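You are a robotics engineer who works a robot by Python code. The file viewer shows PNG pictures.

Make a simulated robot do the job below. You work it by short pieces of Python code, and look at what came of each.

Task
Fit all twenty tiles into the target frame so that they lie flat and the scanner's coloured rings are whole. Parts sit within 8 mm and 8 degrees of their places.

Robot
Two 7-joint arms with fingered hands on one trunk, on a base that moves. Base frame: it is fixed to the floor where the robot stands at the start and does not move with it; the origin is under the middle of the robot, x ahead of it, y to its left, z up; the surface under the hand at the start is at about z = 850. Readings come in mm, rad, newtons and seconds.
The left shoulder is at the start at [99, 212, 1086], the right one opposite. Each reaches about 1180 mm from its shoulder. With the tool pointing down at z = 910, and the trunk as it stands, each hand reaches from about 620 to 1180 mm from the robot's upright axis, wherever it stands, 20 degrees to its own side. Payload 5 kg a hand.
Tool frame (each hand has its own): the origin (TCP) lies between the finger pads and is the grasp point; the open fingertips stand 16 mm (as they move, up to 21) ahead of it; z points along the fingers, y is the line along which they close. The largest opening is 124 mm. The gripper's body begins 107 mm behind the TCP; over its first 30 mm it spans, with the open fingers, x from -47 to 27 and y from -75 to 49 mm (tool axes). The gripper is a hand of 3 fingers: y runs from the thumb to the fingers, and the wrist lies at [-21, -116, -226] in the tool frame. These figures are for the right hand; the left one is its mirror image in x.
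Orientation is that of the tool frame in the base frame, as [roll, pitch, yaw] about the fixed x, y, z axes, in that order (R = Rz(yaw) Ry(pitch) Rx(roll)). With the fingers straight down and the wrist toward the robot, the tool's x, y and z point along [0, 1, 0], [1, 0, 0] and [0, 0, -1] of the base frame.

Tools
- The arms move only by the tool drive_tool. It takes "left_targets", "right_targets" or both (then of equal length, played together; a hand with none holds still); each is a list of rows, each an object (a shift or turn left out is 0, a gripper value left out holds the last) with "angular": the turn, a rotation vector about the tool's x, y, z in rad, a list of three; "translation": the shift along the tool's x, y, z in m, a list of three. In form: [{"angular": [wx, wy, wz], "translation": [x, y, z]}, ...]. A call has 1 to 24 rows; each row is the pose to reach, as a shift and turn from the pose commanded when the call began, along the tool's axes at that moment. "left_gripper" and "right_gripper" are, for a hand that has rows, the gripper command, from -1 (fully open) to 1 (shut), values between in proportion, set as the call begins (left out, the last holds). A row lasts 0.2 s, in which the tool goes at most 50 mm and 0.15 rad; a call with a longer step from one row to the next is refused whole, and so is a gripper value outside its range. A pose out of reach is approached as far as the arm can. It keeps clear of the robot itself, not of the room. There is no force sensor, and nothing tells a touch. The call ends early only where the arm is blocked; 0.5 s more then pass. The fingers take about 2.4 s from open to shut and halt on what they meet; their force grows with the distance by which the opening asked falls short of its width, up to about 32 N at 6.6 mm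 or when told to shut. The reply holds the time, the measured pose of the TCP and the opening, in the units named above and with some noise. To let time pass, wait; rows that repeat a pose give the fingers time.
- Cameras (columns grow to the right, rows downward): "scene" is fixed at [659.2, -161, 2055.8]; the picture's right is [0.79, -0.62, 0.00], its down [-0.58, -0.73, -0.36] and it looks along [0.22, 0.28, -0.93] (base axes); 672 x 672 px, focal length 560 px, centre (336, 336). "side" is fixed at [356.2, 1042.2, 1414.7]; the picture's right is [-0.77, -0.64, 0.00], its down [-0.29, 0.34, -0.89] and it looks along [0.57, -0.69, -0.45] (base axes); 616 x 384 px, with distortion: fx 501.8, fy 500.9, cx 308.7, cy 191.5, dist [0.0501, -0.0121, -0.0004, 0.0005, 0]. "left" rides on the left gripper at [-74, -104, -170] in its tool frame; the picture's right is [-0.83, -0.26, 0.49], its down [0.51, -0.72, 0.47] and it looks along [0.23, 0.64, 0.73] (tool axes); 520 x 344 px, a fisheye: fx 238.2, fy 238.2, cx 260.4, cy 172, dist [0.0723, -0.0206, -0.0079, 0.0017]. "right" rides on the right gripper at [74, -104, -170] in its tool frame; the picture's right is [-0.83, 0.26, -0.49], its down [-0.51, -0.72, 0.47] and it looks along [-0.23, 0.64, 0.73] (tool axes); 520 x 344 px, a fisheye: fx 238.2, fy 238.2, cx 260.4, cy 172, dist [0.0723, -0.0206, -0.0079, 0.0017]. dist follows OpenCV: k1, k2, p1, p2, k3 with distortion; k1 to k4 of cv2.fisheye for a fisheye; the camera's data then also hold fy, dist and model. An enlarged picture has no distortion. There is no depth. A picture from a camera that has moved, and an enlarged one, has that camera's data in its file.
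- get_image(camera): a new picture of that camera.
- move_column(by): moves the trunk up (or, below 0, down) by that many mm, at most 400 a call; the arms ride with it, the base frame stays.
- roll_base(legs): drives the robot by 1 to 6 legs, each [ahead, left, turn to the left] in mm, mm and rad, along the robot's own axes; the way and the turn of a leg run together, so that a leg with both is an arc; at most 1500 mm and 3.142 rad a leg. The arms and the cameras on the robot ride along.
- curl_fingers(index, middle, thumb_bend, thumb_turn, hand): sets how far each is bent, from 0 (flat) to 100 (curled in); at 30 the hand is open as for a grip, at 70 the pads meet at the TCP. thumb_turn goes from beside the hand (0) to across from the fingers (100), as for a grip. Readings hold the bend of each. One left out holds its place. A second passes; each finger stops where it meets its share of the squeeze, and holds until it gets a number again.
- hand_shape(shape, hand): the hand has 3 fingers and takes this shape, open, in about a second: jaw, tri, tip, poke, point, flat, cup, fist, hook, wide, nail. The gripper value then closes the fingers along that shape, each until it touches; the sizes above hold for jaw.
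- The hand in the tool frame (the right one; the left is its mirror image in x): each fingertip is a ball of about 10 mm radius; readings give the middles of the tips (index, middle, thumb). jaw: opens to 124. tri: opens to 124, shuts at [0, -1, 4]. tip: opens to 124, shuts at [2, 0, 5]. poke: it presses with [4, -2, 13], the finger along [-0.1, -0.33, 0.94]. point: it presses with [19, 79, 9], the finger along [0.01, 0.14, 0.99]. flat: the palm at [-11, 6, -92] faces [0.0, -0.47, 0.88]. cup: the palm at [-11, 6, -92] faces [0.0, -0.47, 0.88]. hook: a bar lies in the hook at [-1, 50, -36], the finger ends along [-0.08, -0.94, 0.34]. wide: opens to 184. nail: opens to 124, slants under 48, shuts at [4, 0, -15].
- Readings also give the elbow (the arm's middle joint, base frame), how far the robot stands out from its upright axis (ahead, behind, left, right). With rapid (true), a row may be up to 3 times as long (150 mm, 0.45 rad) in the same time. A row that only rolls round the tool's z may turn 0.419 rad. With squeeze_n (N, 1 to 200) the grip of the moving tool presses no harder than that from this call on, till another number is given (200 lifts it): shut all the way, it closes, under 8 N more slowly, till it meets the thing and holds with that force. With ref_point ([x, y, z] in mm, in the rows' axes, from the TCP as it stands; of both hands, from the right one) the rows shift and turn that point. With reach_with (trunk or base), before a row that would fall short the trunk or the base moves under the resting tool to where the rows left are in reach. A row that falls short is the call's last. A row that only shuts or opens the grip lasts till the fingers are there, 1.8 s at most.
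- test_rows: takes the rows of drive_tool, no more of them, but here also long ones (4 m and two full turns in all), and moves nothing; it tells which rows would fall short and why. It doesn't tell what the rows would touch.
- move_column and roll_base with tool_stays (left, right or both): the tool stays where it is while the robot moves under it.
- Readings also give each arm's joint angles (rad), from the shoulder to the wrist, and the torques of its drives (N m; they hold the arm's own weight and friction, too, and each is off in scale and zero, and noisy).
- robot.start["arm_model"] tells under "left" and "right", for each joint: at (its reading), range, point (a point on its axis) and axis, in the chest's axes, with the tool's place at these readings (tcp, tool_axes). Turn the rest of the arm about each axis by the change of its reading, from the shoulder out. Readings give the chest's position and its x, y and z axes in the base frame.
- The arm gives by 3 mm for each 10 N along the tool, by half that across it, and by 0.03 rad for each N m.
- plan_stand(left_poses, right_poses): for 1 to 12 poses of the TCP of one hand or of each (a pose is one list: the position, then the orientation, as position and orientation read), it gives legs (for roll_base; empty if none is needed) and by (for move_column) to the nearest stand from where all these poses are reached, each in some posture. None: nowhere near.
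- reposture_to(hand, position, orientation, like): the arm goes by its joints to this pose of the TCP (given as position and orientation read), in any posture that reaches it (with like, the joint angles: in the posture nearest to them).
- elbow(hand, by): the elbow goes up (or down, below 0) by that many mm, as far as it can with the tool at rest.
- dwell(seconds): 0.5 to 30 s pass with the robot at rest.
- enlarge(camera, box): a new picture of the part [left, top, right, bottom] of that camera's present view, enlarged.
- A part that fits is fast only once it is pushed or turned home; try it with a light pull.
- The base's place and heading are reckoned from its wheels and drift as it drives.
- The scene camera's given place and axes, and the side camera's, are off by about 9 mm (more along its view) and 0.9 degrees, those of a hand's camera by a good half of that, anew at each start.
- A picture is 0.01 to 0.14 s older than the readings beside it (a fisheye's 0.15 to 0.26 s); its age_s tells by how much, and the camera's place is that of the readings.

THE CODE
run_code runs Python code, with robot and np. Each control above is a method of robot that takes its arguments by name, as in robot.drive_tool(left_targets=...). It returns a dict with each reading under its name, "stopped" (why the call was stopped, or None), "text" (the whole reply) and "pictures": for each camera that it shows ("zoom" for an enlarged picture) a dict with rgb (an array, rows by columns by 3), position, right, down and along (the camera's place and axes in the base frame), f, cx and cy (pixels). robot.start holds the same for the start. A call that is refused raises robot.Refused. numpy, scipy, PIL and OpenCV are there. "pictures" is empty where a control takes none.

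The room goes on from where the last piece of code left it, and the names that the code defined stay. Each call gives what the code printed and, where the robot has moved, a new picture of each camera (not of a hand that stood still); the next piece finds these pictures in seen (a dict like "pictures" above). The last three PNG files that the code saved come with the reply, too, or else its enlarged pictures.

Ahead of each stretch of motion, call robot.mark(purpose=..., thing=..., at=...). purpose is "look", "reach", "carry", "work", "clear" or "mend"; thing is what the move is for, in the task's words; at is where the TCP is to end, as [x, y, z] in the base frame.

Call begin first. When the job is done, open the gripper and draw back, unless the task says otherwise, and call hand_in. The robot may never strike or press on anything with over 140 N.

Request:
begin()

```text
The code runs in /workdir/runs/start0.
clock: 0.0
left_position: [584.4, 343.9, 1118.2]
left_orientation: [-3.141, 0.001, 1.572]
left_opening: 123.7
left_shape: jaw
left_bend: [30.0, 30.0, 30.0, 97.0]
left_fingertips: [[-8.5, 70.6, 4.0], [15.9, 70.7, 5.0], [-0.2, -71.9, 1.6]]
left_joint angles: [1.758, 1.068, -0.302, 2.217, 1.33, -2.011, 0.789]
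left_joint torques: [25.25, 12.11, 10.07, -1.12, -0.35, 0.99, -0.16]
left_elbow: [331.4, 626.3, 1010.3]
right_position: [770.3, -163.3, 1120.0]
right_orientation: [3.141, 0.0, 1.571]
right_opening: 123.6
right_shape: jaw
right_bend: [30.0, 30.0, 30.0, 97.0]
right_fingertips: [[9.1, 71.4, 4.3], [-15.6, 72.4, 5.6], [-0.3, -71.8, 2.4]]
right_joint angles: [1.984, 0.574, -0.656, 1.841, 0.927, -2.011, 0.785]
right_joint torques: [41.95, -3.92, 15.8, 4.11, -1.12, 1.6, -0.01]
right_elbow: [509.5, -454.5, 1022.9]
trunk travel left (down, up): [-275.0, 288.0]
robot x, y, heading: [0.5, -2.0, -0.003]
stands out: [867.0, 297.0, 723.0, 548.0]
chest position: [82.1, -1.0, 1097.5]
chest axes: [[0.8074, 0.0, -0.59], [0.0, 1.0, 0.0], [0.59, 0.0, 0.8074]]
at 0 s; pictures: scene, right, left, side
```

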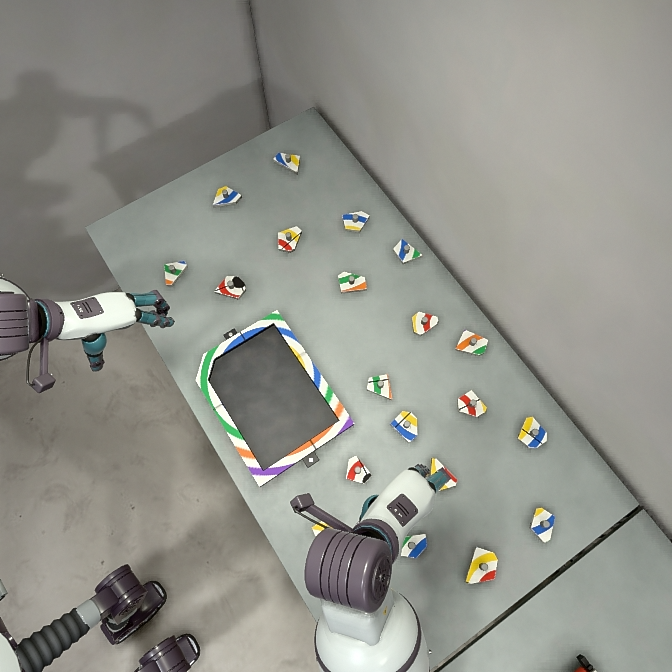

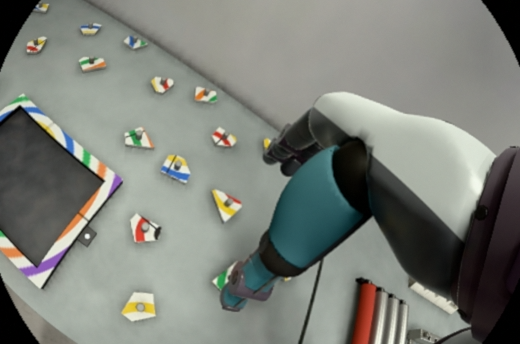

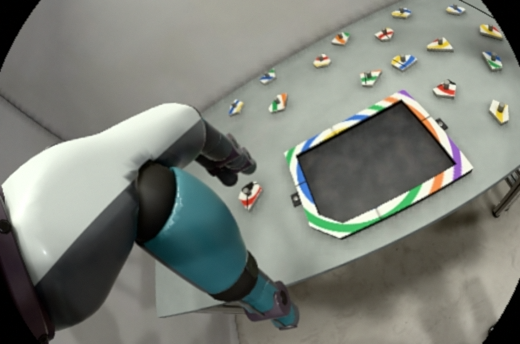

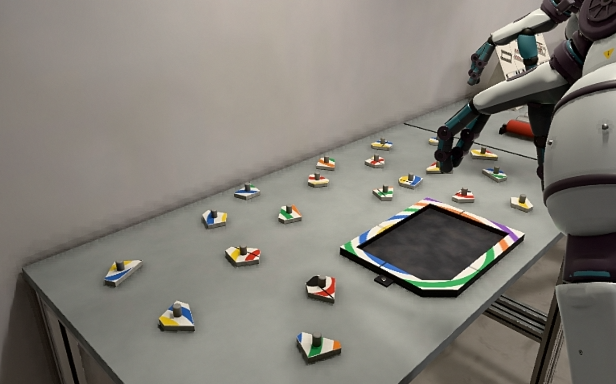

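```python
import numpy as np, cv2, pickle, os
from PIL import Image
print(robot.start.keys())
print(robot.start['arm_model'])
for k,v in robot.start['pictures'].items():
    print(k,{a:(b if a!='rgb' else b.shape) for a,b in v.items()})
r=robot.enlarge(camera='scene',box=[180,295,380,495])
print(r.keys())
z=r['pictures']['zoom']
print({a:(b if a!='rgb' else b.shape) for a,b in z.items()})
print(r['text'])
print(os.getcwd(), os.listdir('.'))
```

```text
dict_keys(['stopped', 'text', 'clock', 'left_position', 'left_orientation', 'left_opening', 'left_shape', 'left_bend', 'left_fingertips', 'left_joint angles', 'left_joint torques', 'left_elbow', 'right_position', 'right_orientation', 'right_opening', 'right_shape', 'right_bend', 'right_fingertips', 'right_joint angles', 'right_joint torques', 'right_elbow', 'trunk travel left (down, up)', 'robot x, y, heading', 'stands out', 'chest position', 'chest axes', 'pictures', 'arm_model'])
{'left': {'at': [1.75702, 1.06762, -0.30229, 2.21639, 1.33081, -2.00992, 0.78854], 'range': [[-1.15192, 2.96706], [-0.40143, 2.56563], [-2.56563, 2.56563], [0.03491, 2.51327], [-2.86234, 2.86234], [-2.00713, 2.00713], [-3.00197, 3.00197]], 'point': [[20.0, 127.9, 0.0], [20.0, 211.7, 0.0], [88.0, 337.5, 12.8], [249.5, 625.7, 78.1], [233.5, 557.0, 205.8], [167.0, 364.3, 426.2], [219.6, 364.3, 410.3]], 'axis': [[0.0, -1.0, 0.0], [-0.1852, 0.0, 0.9827], [-0.4739, -0.8761, -0.0893], [0.877, -0.4603, -0.1377], [0.2216, 0.6418, -0.7342], [-0.2056, -0.7052, -0.6785], [-0.957, -0.0001, 0.2901]], 'slides': [False, False, False, False, False, False, False], 'tcp': [393.5, 343.0, 312.4], 'tool_axes': [[-0.0002, 1.0, -0.0004], [0.8076, 0.0004, 0.5897], [0.5897, -0.0002, -0.8076]]}, 'right': {'at': [1.98514, 0.57404, -0.65642, 1.84185, 0.92677, -2.0101, 0.78453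], 'range': [[-1.15192, 2.96706], [-0.40143, 2.56563], [-2.56563, 2.56563], [0.03491, 2.51327], [-2.86234, 2.86234], [-2.00713, 2.00713], [-3.00197, 3.00197]], 'point': [[20.0, -128.0, 0.0], [20.0, -211.7, 0.0], [130.3, -289.7, 48.5], [387.1, -453.1, 192.6], [382.4, -376.7, 316.6], [316.1, -184.8, 537.8], [368.7, -184.8, 521.9]], 'axis': [[0.0, -1.0, 0.0], [0.4026, 0.0, -0.9154], [0.7686, -0.5431, 0.3381], [-0.6395, -0.6652, 0.3854], [-0.2208, 0.6392, 0.7367], [0.2049, -0.7081, 0.6758], [0.957, -0.0001, -0.2902]], 'slides': [False, False, False, False, False, False, False], 'tcp': [542.5, -163.4, 424.0], 'tool_axes': [[0.0003, 1.0, 0.0005], [0.8077, -0.0005, 0.5896], [0.5896, 0.0002, -0.8077]]}}
scene {'position': array([ 659.2, -161. , 2055.8]), 'right': array([ 0.787 , -0.6169,  0.    ]), 'down': array([-0.5761, -0.735 , -0.3575]), 'along': array([ 0.2206,  0.2814, -0.9339]), 'f': 560.4, 'cx': 336.0, 'cy': 336.0, 'age_s': 0.015, 'rgb': (672, 672, 3)}
right {'position': array([ 669.4,  -88.3, 1291.9]), 'right': array([ 0.2623, -0.8299,  0.4924]), 'down': array([-0.7228, -0.507 , -0.4695]), 'along': array([ 0.6393, -0.2327, -0.7328]), 'f': 238.2, 'cx': 260.4, 'cy': 172.0, 'fy': 238.2, 'dist': array([ 0.0723, -0.0206, -0.0079,  0.0017]), 'model': 'fisheye', 'age_s': 0.209, 'rgb': (344, 520, 3)}
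left {'position': array([ 482.2,  269.8, 1288.1]), 'right': array([-0.2601, -0.8299, -0.4936]), 'down': array([-0.7214,  0.5068, -0.472 ]), 'along': array([ 0.6418,  0.2334, -0.7305]), 'f': 238.2, 'cx': 260.4, 'cy': 172.0, 'fy': 238.2, 'dist': array([ 0.0723, -0.0206, -0.0079,  0.0017]), 'model': 'fisheye', 'age_s': 0.209, 'rgb': (344, 520, 3)}
side {'position': array([ 356.2, 1042.2, 1414.7]), 'right': array([-0.767 , -0.6416,  0.    ]), 'down': array([-0.2874,  0.3436, -0.894 ]), 'along': array([ 0.5736, -0.6857, -0.448 ]), 'f': 501.8, 'cx': 308.7, 'cy': 191.5, 'fy': 500.9, 'dist': array([ 0.0501, -0.0121, -0.0004,  0.0005,  0.    ]), 'model': 'radial', 'age_s': 0.03, 'rgb': (384, 616, 3)}
dict_keys(['stopped', 'text', '3.36 times; it has an f, cx and cy of its own', 'pictures'])
{'position': array([ 659.2, -161. , 2055.8]), 'right': array([ 0.787 , -0.6169,  0.    ]), 'down': array([-0.5761, -0.735 , -0.3575]), 'along': array([ 0.2206,  0.2814, -0.9339]), 'f': 1882.8, 'cx': 524.2, 'cy': 137.8, 'age_s': 0.015, 'rgb': (672, 672, 3)}
3.36 times; it has an f, cx and cy of its own
/workdir/runs/start0 ['now.json', '.link', '.new', '.mark', '.shown', 'printed.txt', 'pics']
at 0 s; pictures: 002_zoom.png
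```

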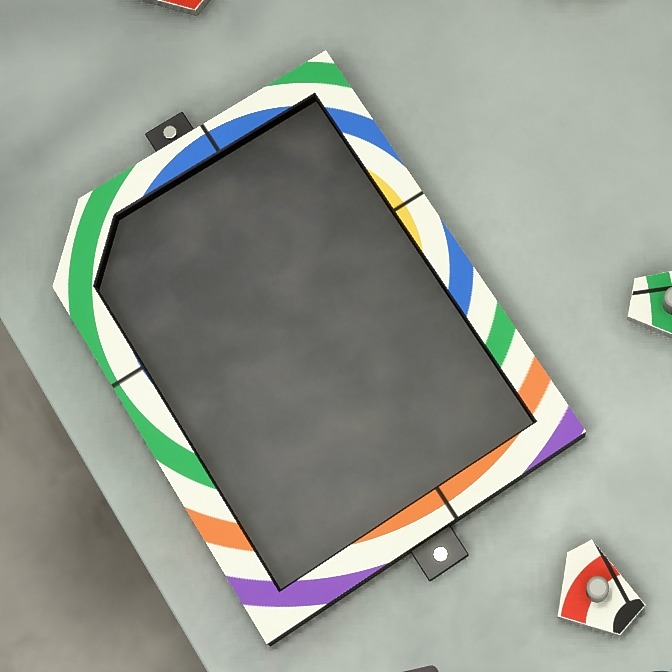

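```python
os.makedirs('d',exist_ok=True)
def zoom(cam,box):
    r=robot.enlarge(camera=cam,box=[int(b) for b in box])
    return r['pictures']['zoom']
def mosaic_scene(x0=0,y0=0,nx=6,ny=6):
    M=np.zeros((ny*672,nx*672,3),np.uint8)
    info=None
    for j in range(ny):
        for i in range(nx):
            z=zoom('scene',[x0+i*112,y0+j*112,x0+i*112+112,y0+j*112+112])
            M[j*672:(j+1)*672,i*672:(i+1)*672]=z['rgb']
            if i==0 and j==0: info={a:b for a,b in z.items() if a!='rgb'}
            if i==1 and j==1: print(z['f'],z['cx'],z['cy'])
    info['rgb']=M
    return info
import time
t=time.time()
S0=mosaic_scene(x0=70,y0=100,nx=5,ny=5)
print(time.time()-t,{a:b for a,b in S0.items() if a!='rgb'})
pickle.dump(S0,open('d/S0.pkl','wb'))
Image.fromarray(S0['rgb']).resize((1680,1680),Image.LANCZOS).save('m.png')
```

```text
3362.2 924.0 744.0
23.419022798538208 {'position': array([ 659.2, -161. , 2055.8]), 'right': array([ 0.787 , -0.6169,  0.    ]), 'down': array([-0.5761, -0.735 , -0.3575]), 'along': array([ 0.2206,  0.2814, -0.9339]), 'f': 3362.2, 'cx': 1596.0, 'cy': 1416.0, 'age_s': 0.015}
at 0 s; pictures: m.png
```

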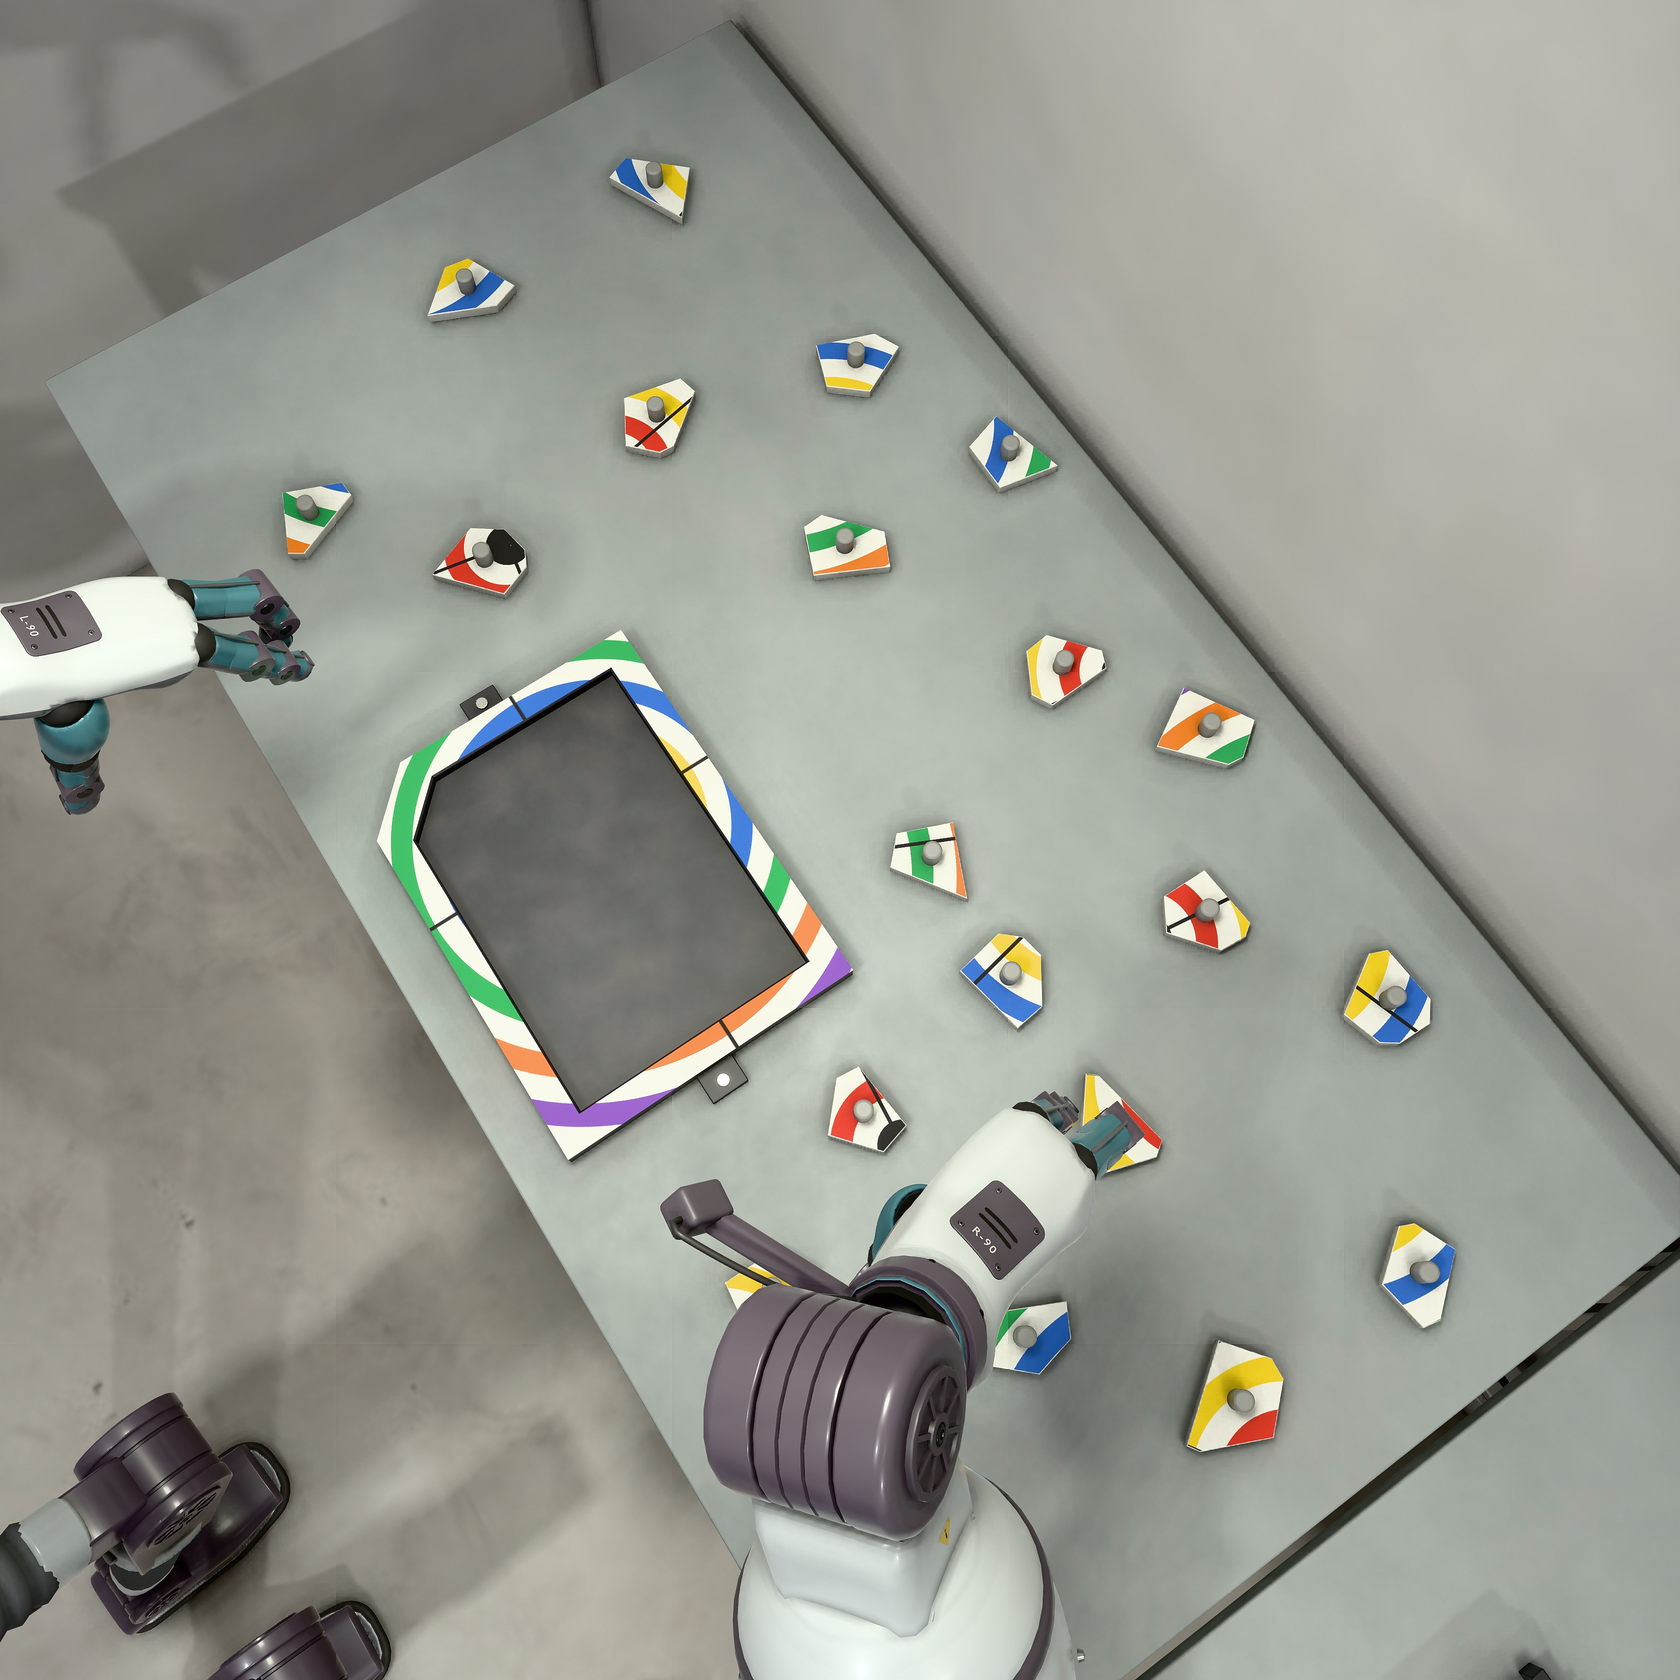

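```python
def inf(z): return {a:(b if a!='rgb' else b.shape) for a,b in z.items()}
z1=zoom('side',[330,180,540,310]); print(inf(z1))
z2=zoom('right',[90,180,290,340]); print(inf(z2))
z3=zoom('left',[260,70,490,250]); print(inf(z3))
```

```text
{'position': array([ 356.2, 1042.2, 1414.7]), 'right': array([-0.767 , -0.6416,  0.    ]), 'down': array([-0.2874,  0.3436, -0.894 ]), 'along': array([ 0.5736, -0.6857, -0.448 ]), 'f': 1487.4, 'cx': -62.7, 'cy': 33.9, 'age_s': 0.03, 'rgb': (385, 616, 3)}
{'position': array([ 669.4,  -88.3, 1291.9]), 'right': array([ 0.2623, -0.8299,  0.4924]), 'down': array([-0.7228, -0.507 , -0.4695]), 'along': array([ 0.6393, -0.2327, -0.7328]), 'f': 446.0, 'cx': 455.3, 'cy': 27.6, 'age_s': 0.209, 'rgb': (520, 520, 3)}
{'position': array([ 482.2,  269.8, 1288.1]), 'right': array([-0.2601, -0.8299, -0.4936]), 'down': array([-0.7214,  0.5068, -0.472 ]), 'along': array([ 0.6418,  0.2334, -0.7305]), 'f': 358.1, 'cx': 0.4, 'cy': 290.4, 'age_s': 0.209, 'rgb': (520, 520, 3)}
at 0 s; pictures: 028_zoom.png, 029_zoom.png, 030_zoom.png
```

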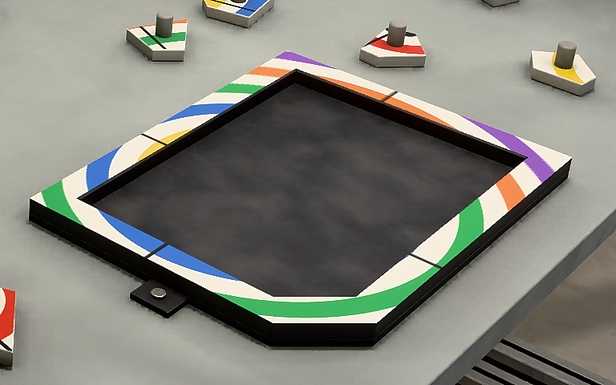

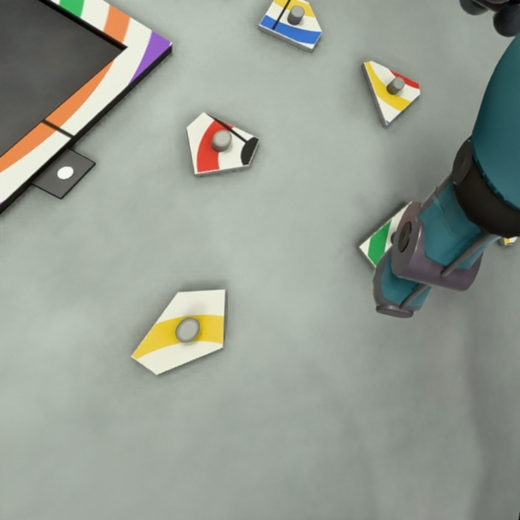

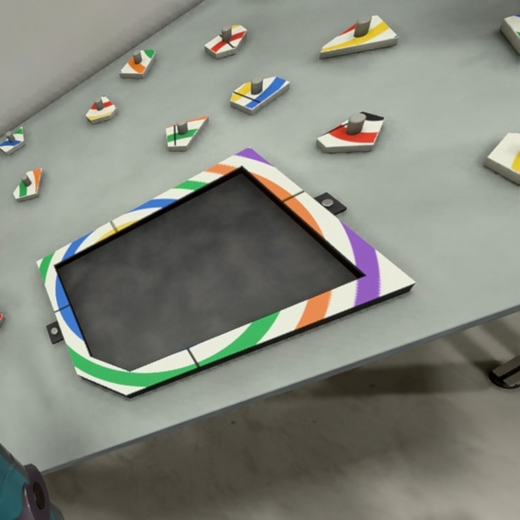

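```python
from scipy.spatial.transform import Rotation as Rot
def camR(c):
    R=np.array([c['right'],c['down'],c['along']],float)
    U,_,Vt=np.linalg.svd(R); return U@Vt   # rows: cam axes in base
def proj(c,P,R=None,pos=None):
    R=camR(c) if R is None else R; pos=c['position'] if pos is None else pos
    P=np.asarray(P,float); q=(P-pos)@R.T
    x=q[...,0]/q[...,2]; y=q[...,1]/q[...,2]
    m=c.get('model'); fy=c.get('fy',c['f'])
    if m=='fisheye':
        r=np.hypot(q[...,0],q[...,1]); th=np.arctan2(r,q[...,2]); k=c['dist']
        thd=th*(1+k[0]*th**2+k[1]*th**4+k[2]*th**6+k[3]*th**8)
        s=thd/np.maximum(r,1e-9); x=q[...,0]*s; y=q[...,1]*s
    elif m=='radial':
        k1,k2,p1,p2,k3=c['dist']; r2=x*x+y*y; s=1+k1*r2+k2*r2**2+k3*r2**3
        x,y=x*s+2*p1*x*y+p2*(r2+2*x*x), y*s+p1*(r2+2*y*y)+2*p2*x*y
    return np.stack([c['f']*x+c['cx'],fy*y+c['cy']],-1)
def ray(c,uv,R=None):
    R=camR(c) if R is None else R
    uv=np.asarray(uv,float)
    assert c.get('model') is None
    d=np.stack([(uv[...,0]-c['cx'])/c['f'],(uv[...,1]-c['cy'])/c['f'],np.ones(uv.shape[:-1])],-1)@R
    return d
def unproj(c,uv,z,R=None,pos=None):
    pos=c['position'] if pos is None else pos
    d=ray(c,uv,R); t=(z-pos[2])/d[...,2]
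    return pos+d*t[...,None]
def ortho(c,x0,x1,y0,y1,z,s,R=None,pos=None):
    # image: up = +x, right = -y ; s px per mm
    W=int(round((y1-y0)*s)); H=int(round((x1-x0)*s))
    jj,ii=np.meshgrid(np.arange(W),np.arange(H))
    P=np.stack([x1-(ii+.5)/s,y1-(jj+.5)/s,np.full(ii.shape,z,float)],-1)
    uv=proj(c,P,R,pos)-0.5
    return cv2.remap(c['rgb'],uv[...,0].astype(np.float32),uv[...,1].astype(np.float32),cv2.INTER_CUBIC)
px=np.array([(652,187),(472,290),(857,365),(659,418),(1012,453),(316,520),(482,562),(847,547),(1065,670),(1206,728),(930,860),(1206,910),(1003,980),(1387,997),(866,1110),(1122,1122),(755,1285),(1418,1275),(1032,1337),(1235,1397)])*2.0
T0=unproj(S0,px,862.)
for i,p in enumerate(T0): print(i,p.round(0))
O=ortho(S0,550,1300,-600,800,862,1.2)
Image.fromarray(O).save('o.png')
```

```text
0 [1139.  655.  862.]
1 [958. 664. 862.]
2 [1166.  407.  862.]
3 [1008.  467.  862.]
4 [1213.  266.  862.]
5 [738. 561. 862.]
6 [821. 449. 862.]
7 [1056.  282.  862.]
8 [1122.   97.  862.]
9 [1174.   -5.  862.]
10 [944.  45. 862.]
11 [1078. -108.  862.]
12 [928. -56. 862.]
13 [1136. -234.  862.]
14 [793. -67. 862.]
15 [ 928. -183.  862.]
16 [ 662. -110.  862.]
17 [1018. -381.  862.]
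18 [ 787. -250.  862.]
19 [ 868. -360.  862.]
at 0 s; pictures: o.png
```

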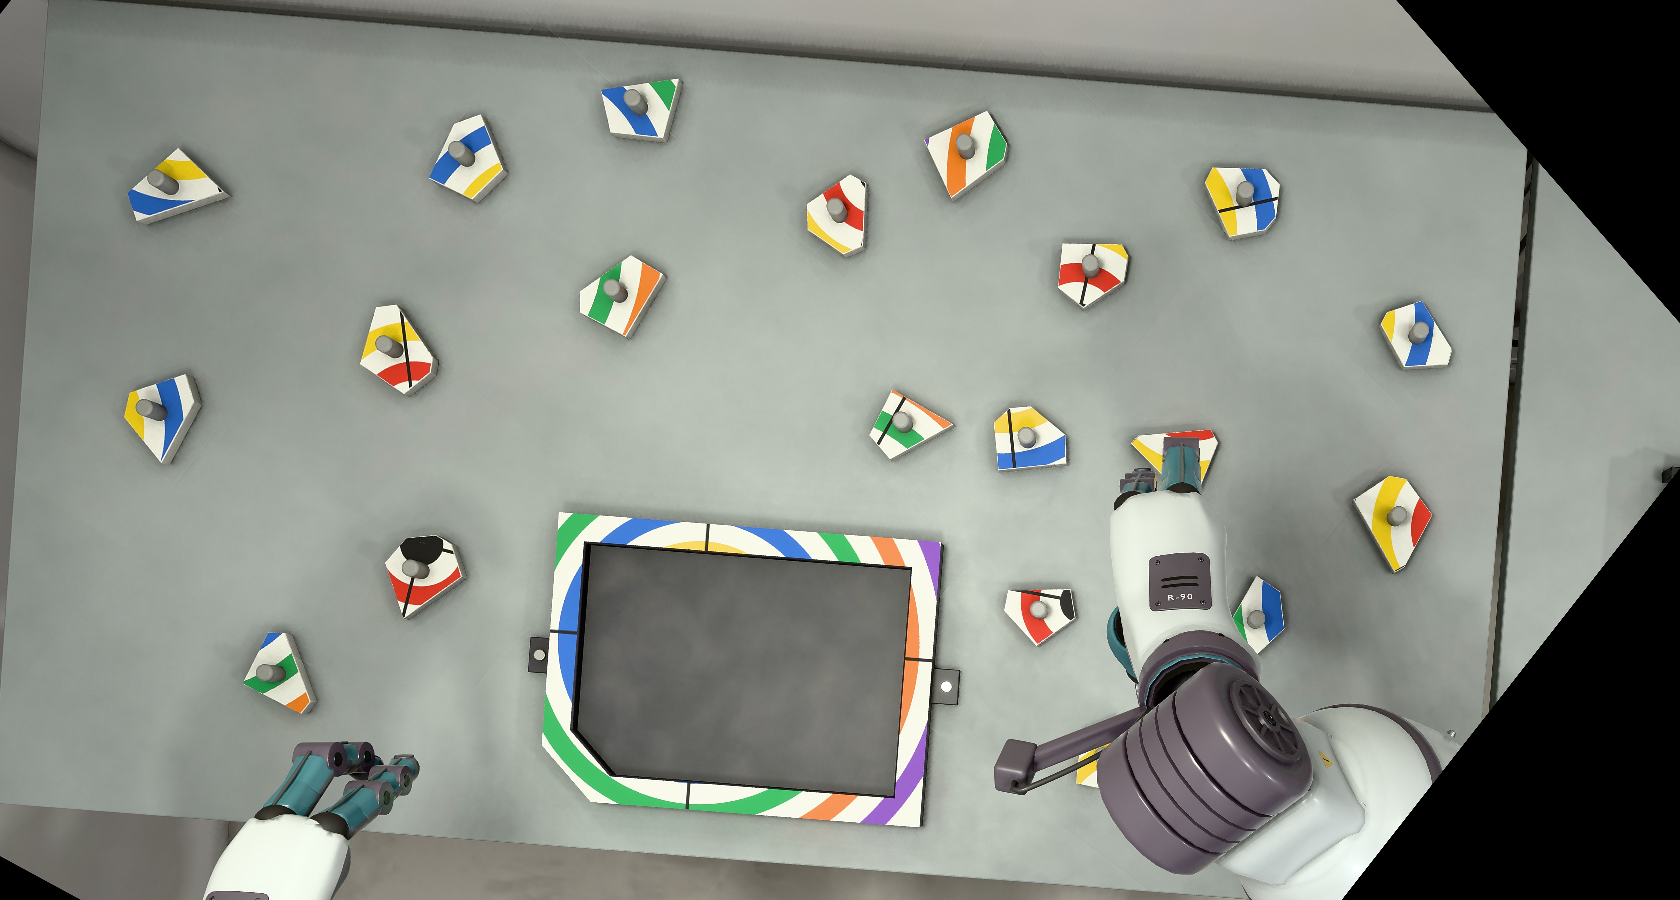

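```python
P0=robot.start['pictures']
def zoom_at(cam,c,P,half):
    uv=proj(c,P); H,W=c['rgb'].shape[:2]
    if not(5<uv[0]<W-5 and 5<uv[1]<H-5): return None
    hx=half; hy=half if cam!='side' else half*384/616
    x0=int(np.clip(uv[0]-hx,0,W-2*hx-1)); y0=int(np.clip(uv[1]-hy,0,H-2*hy-1))
    return zoom(cam,[x0,y0,x0+int(2*hx),y0+int(2*hy)])
Z0={}
t=time.time()
for cam,half in (('side',52),('right',43),('left',43)):
    for i,p in enumerate(T0):
        Z0[cam,i]=zoom_at(cam,P0[cam],p,half)
print(time.time()-t)
pickle.dump((Z0,P0),open('d/Z0.pkl','wb'))
for cam in ('side','right','left'):
    ims=[]
    for i,p in enumerate(T0):
        z=Z0[cam,i]
        if z is None: im=np.zeros((300,300,3),np.uint8)
        else:
            uv=proj(z,p); s=z['f']/np.dot(p-z['position'],z['along'])*70
            M=np.array([[150/s,0,150-uv[0]*150/s],[0,150/s,150-uv[1]*150/s]])
            im=cv2.warpAffine(z['rgb'],M,(300,300),flags=cv2.INTER_CUBIC)
        cv2.putText(im,str(i),(5,20),0,0.7,(255,0,255),2); ims.append(im)
    Image.fromarray(np.vstack([np.hstack(ims[k*5:k*5+5]) for k in range(4)])).save(f'g_{cam}.png')
```

```text
43.289618730545044
at 0 s; pictures: g_side.png, g_right.png, g_left.png
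```

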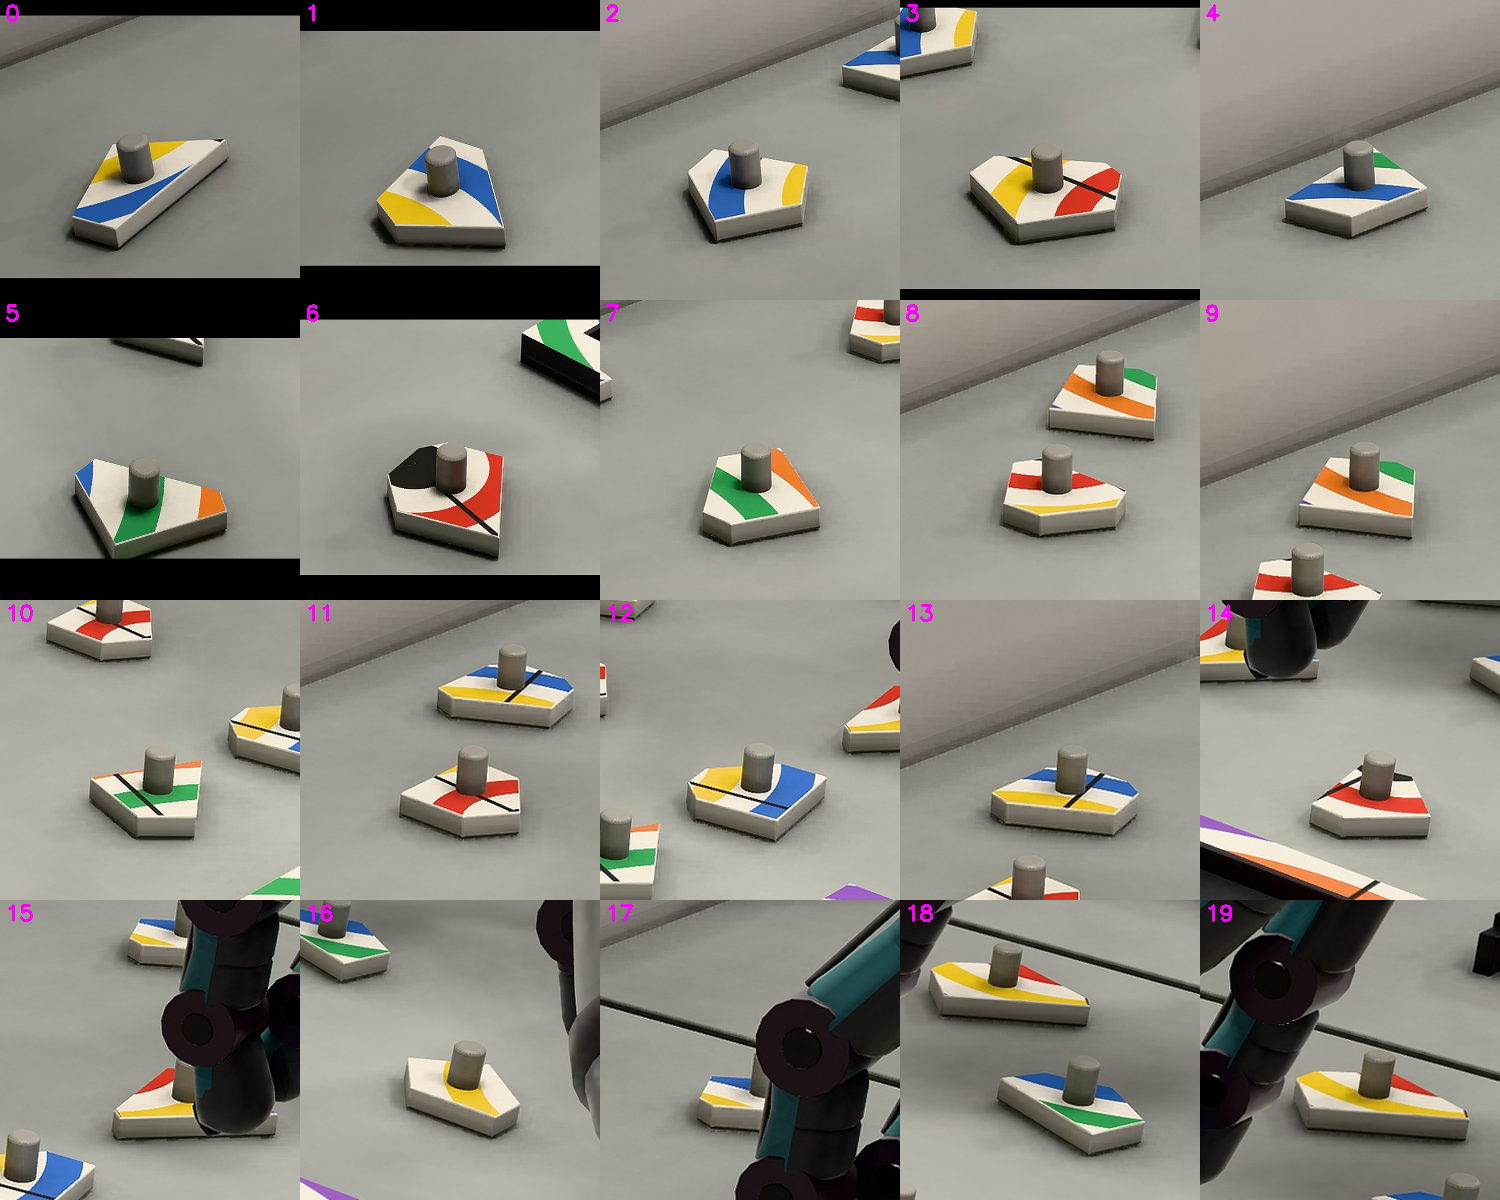

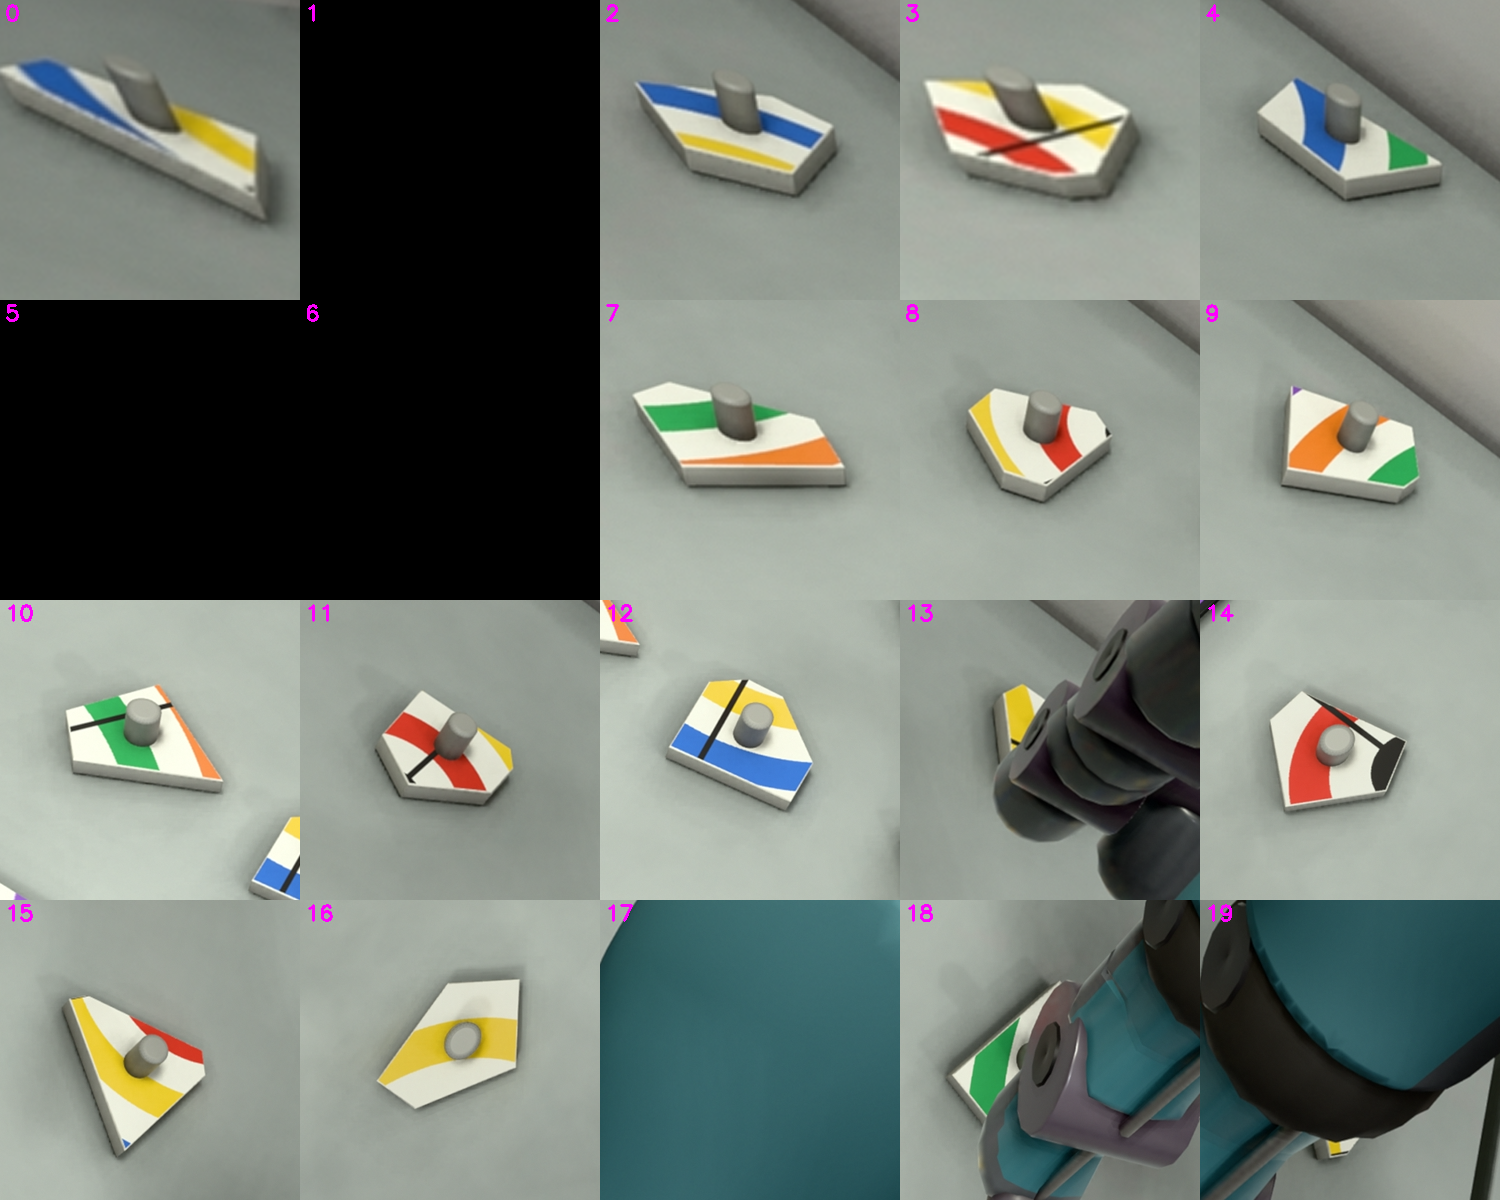

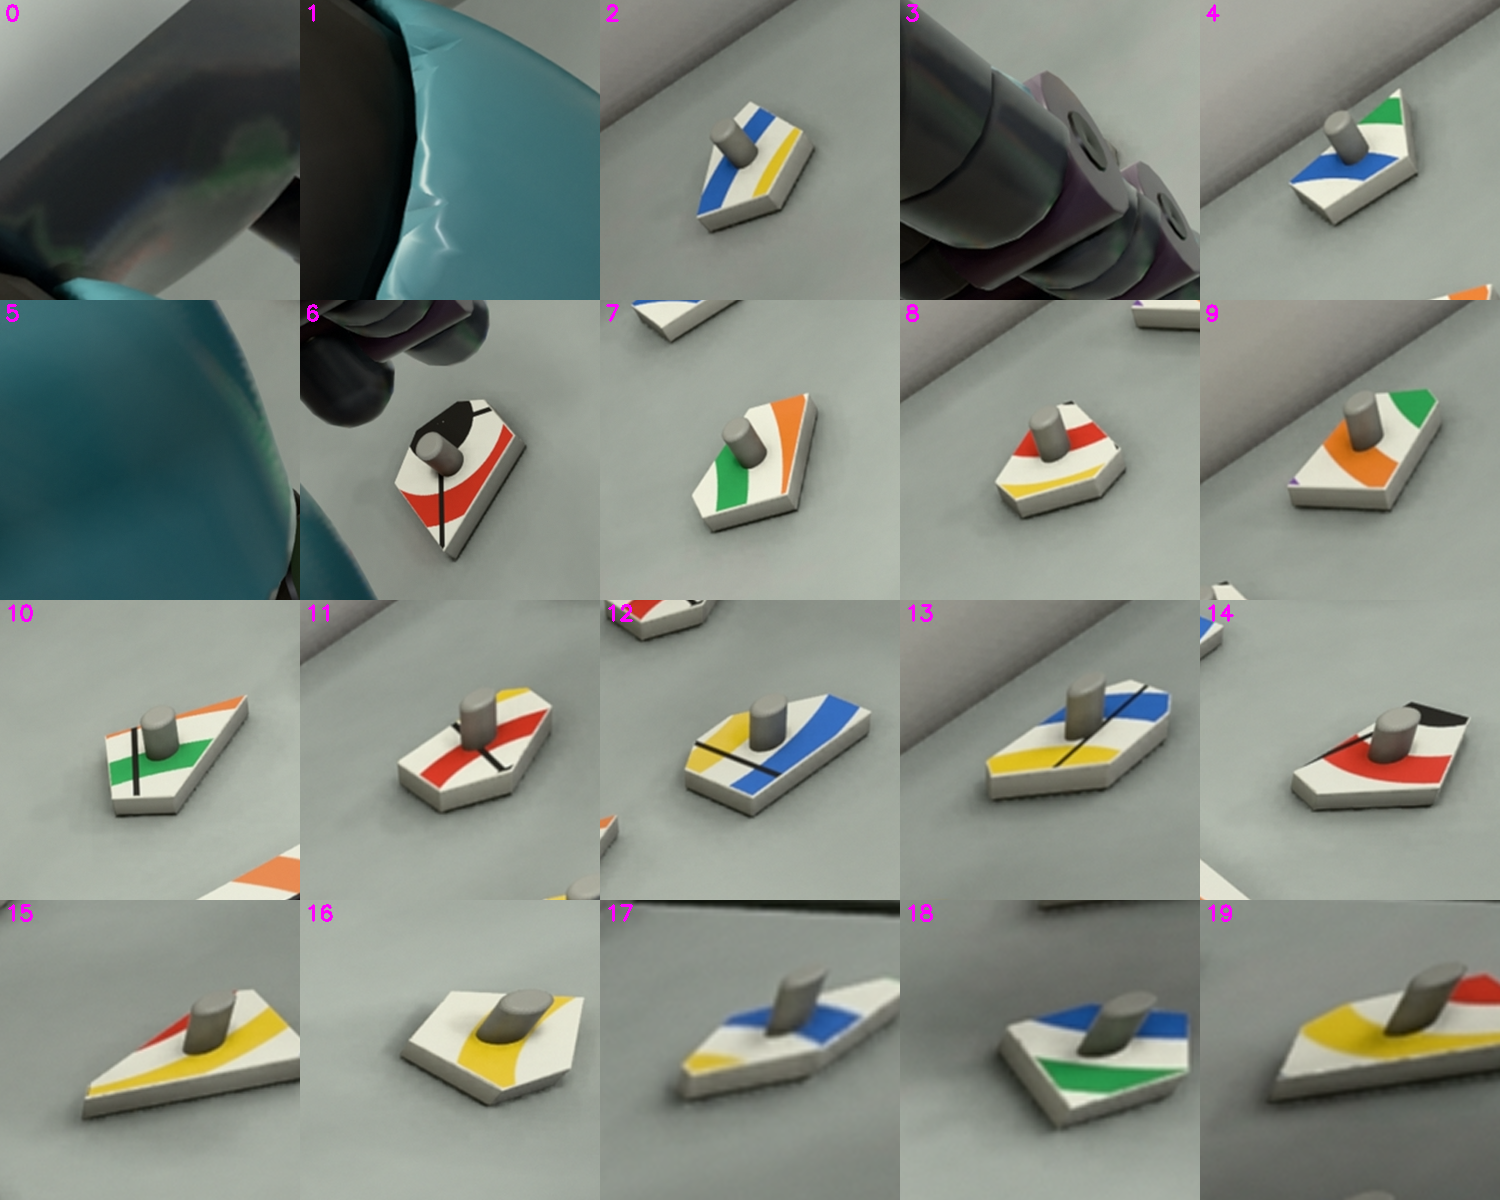

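```python
ims=[]
for i,p in enumerate(T0):
    im=ortho(S0,p[0]-50,p[0]+50,p[1]-50,p[1]+50,860,3.6)
    cv2.putText(im,str(i),(5,20),0,0.7,(255,0,255),2); ims.append(im)
Image.fromarray(np.vstack([np.hstack(ims[k*5:k*5+5]) for k in range(4)])).save('g_scene.png')
# frame zooms
Fz={}
fr=np.array([[875,333],[848,15],[612,33],[632,308],[678,348],[760,170],[870,170],[625,170],[740,20],[760,340]],float)
for cam,half in (('side',52),('right',43),('left',43)):
    for i,p in enumerate(fr):
        Fz[cam,i]=zoom_at(cam,P0[cam],np.r_[p,862],half)
pickle.dump(Fz,open('d/Fz.pkl','wb'))
Image.fromarray(ortho(S0,590,900,-20,380,862,4)).save('o.png')
```

```text
at 0 s; pictures: g_scene.png, o.png
```

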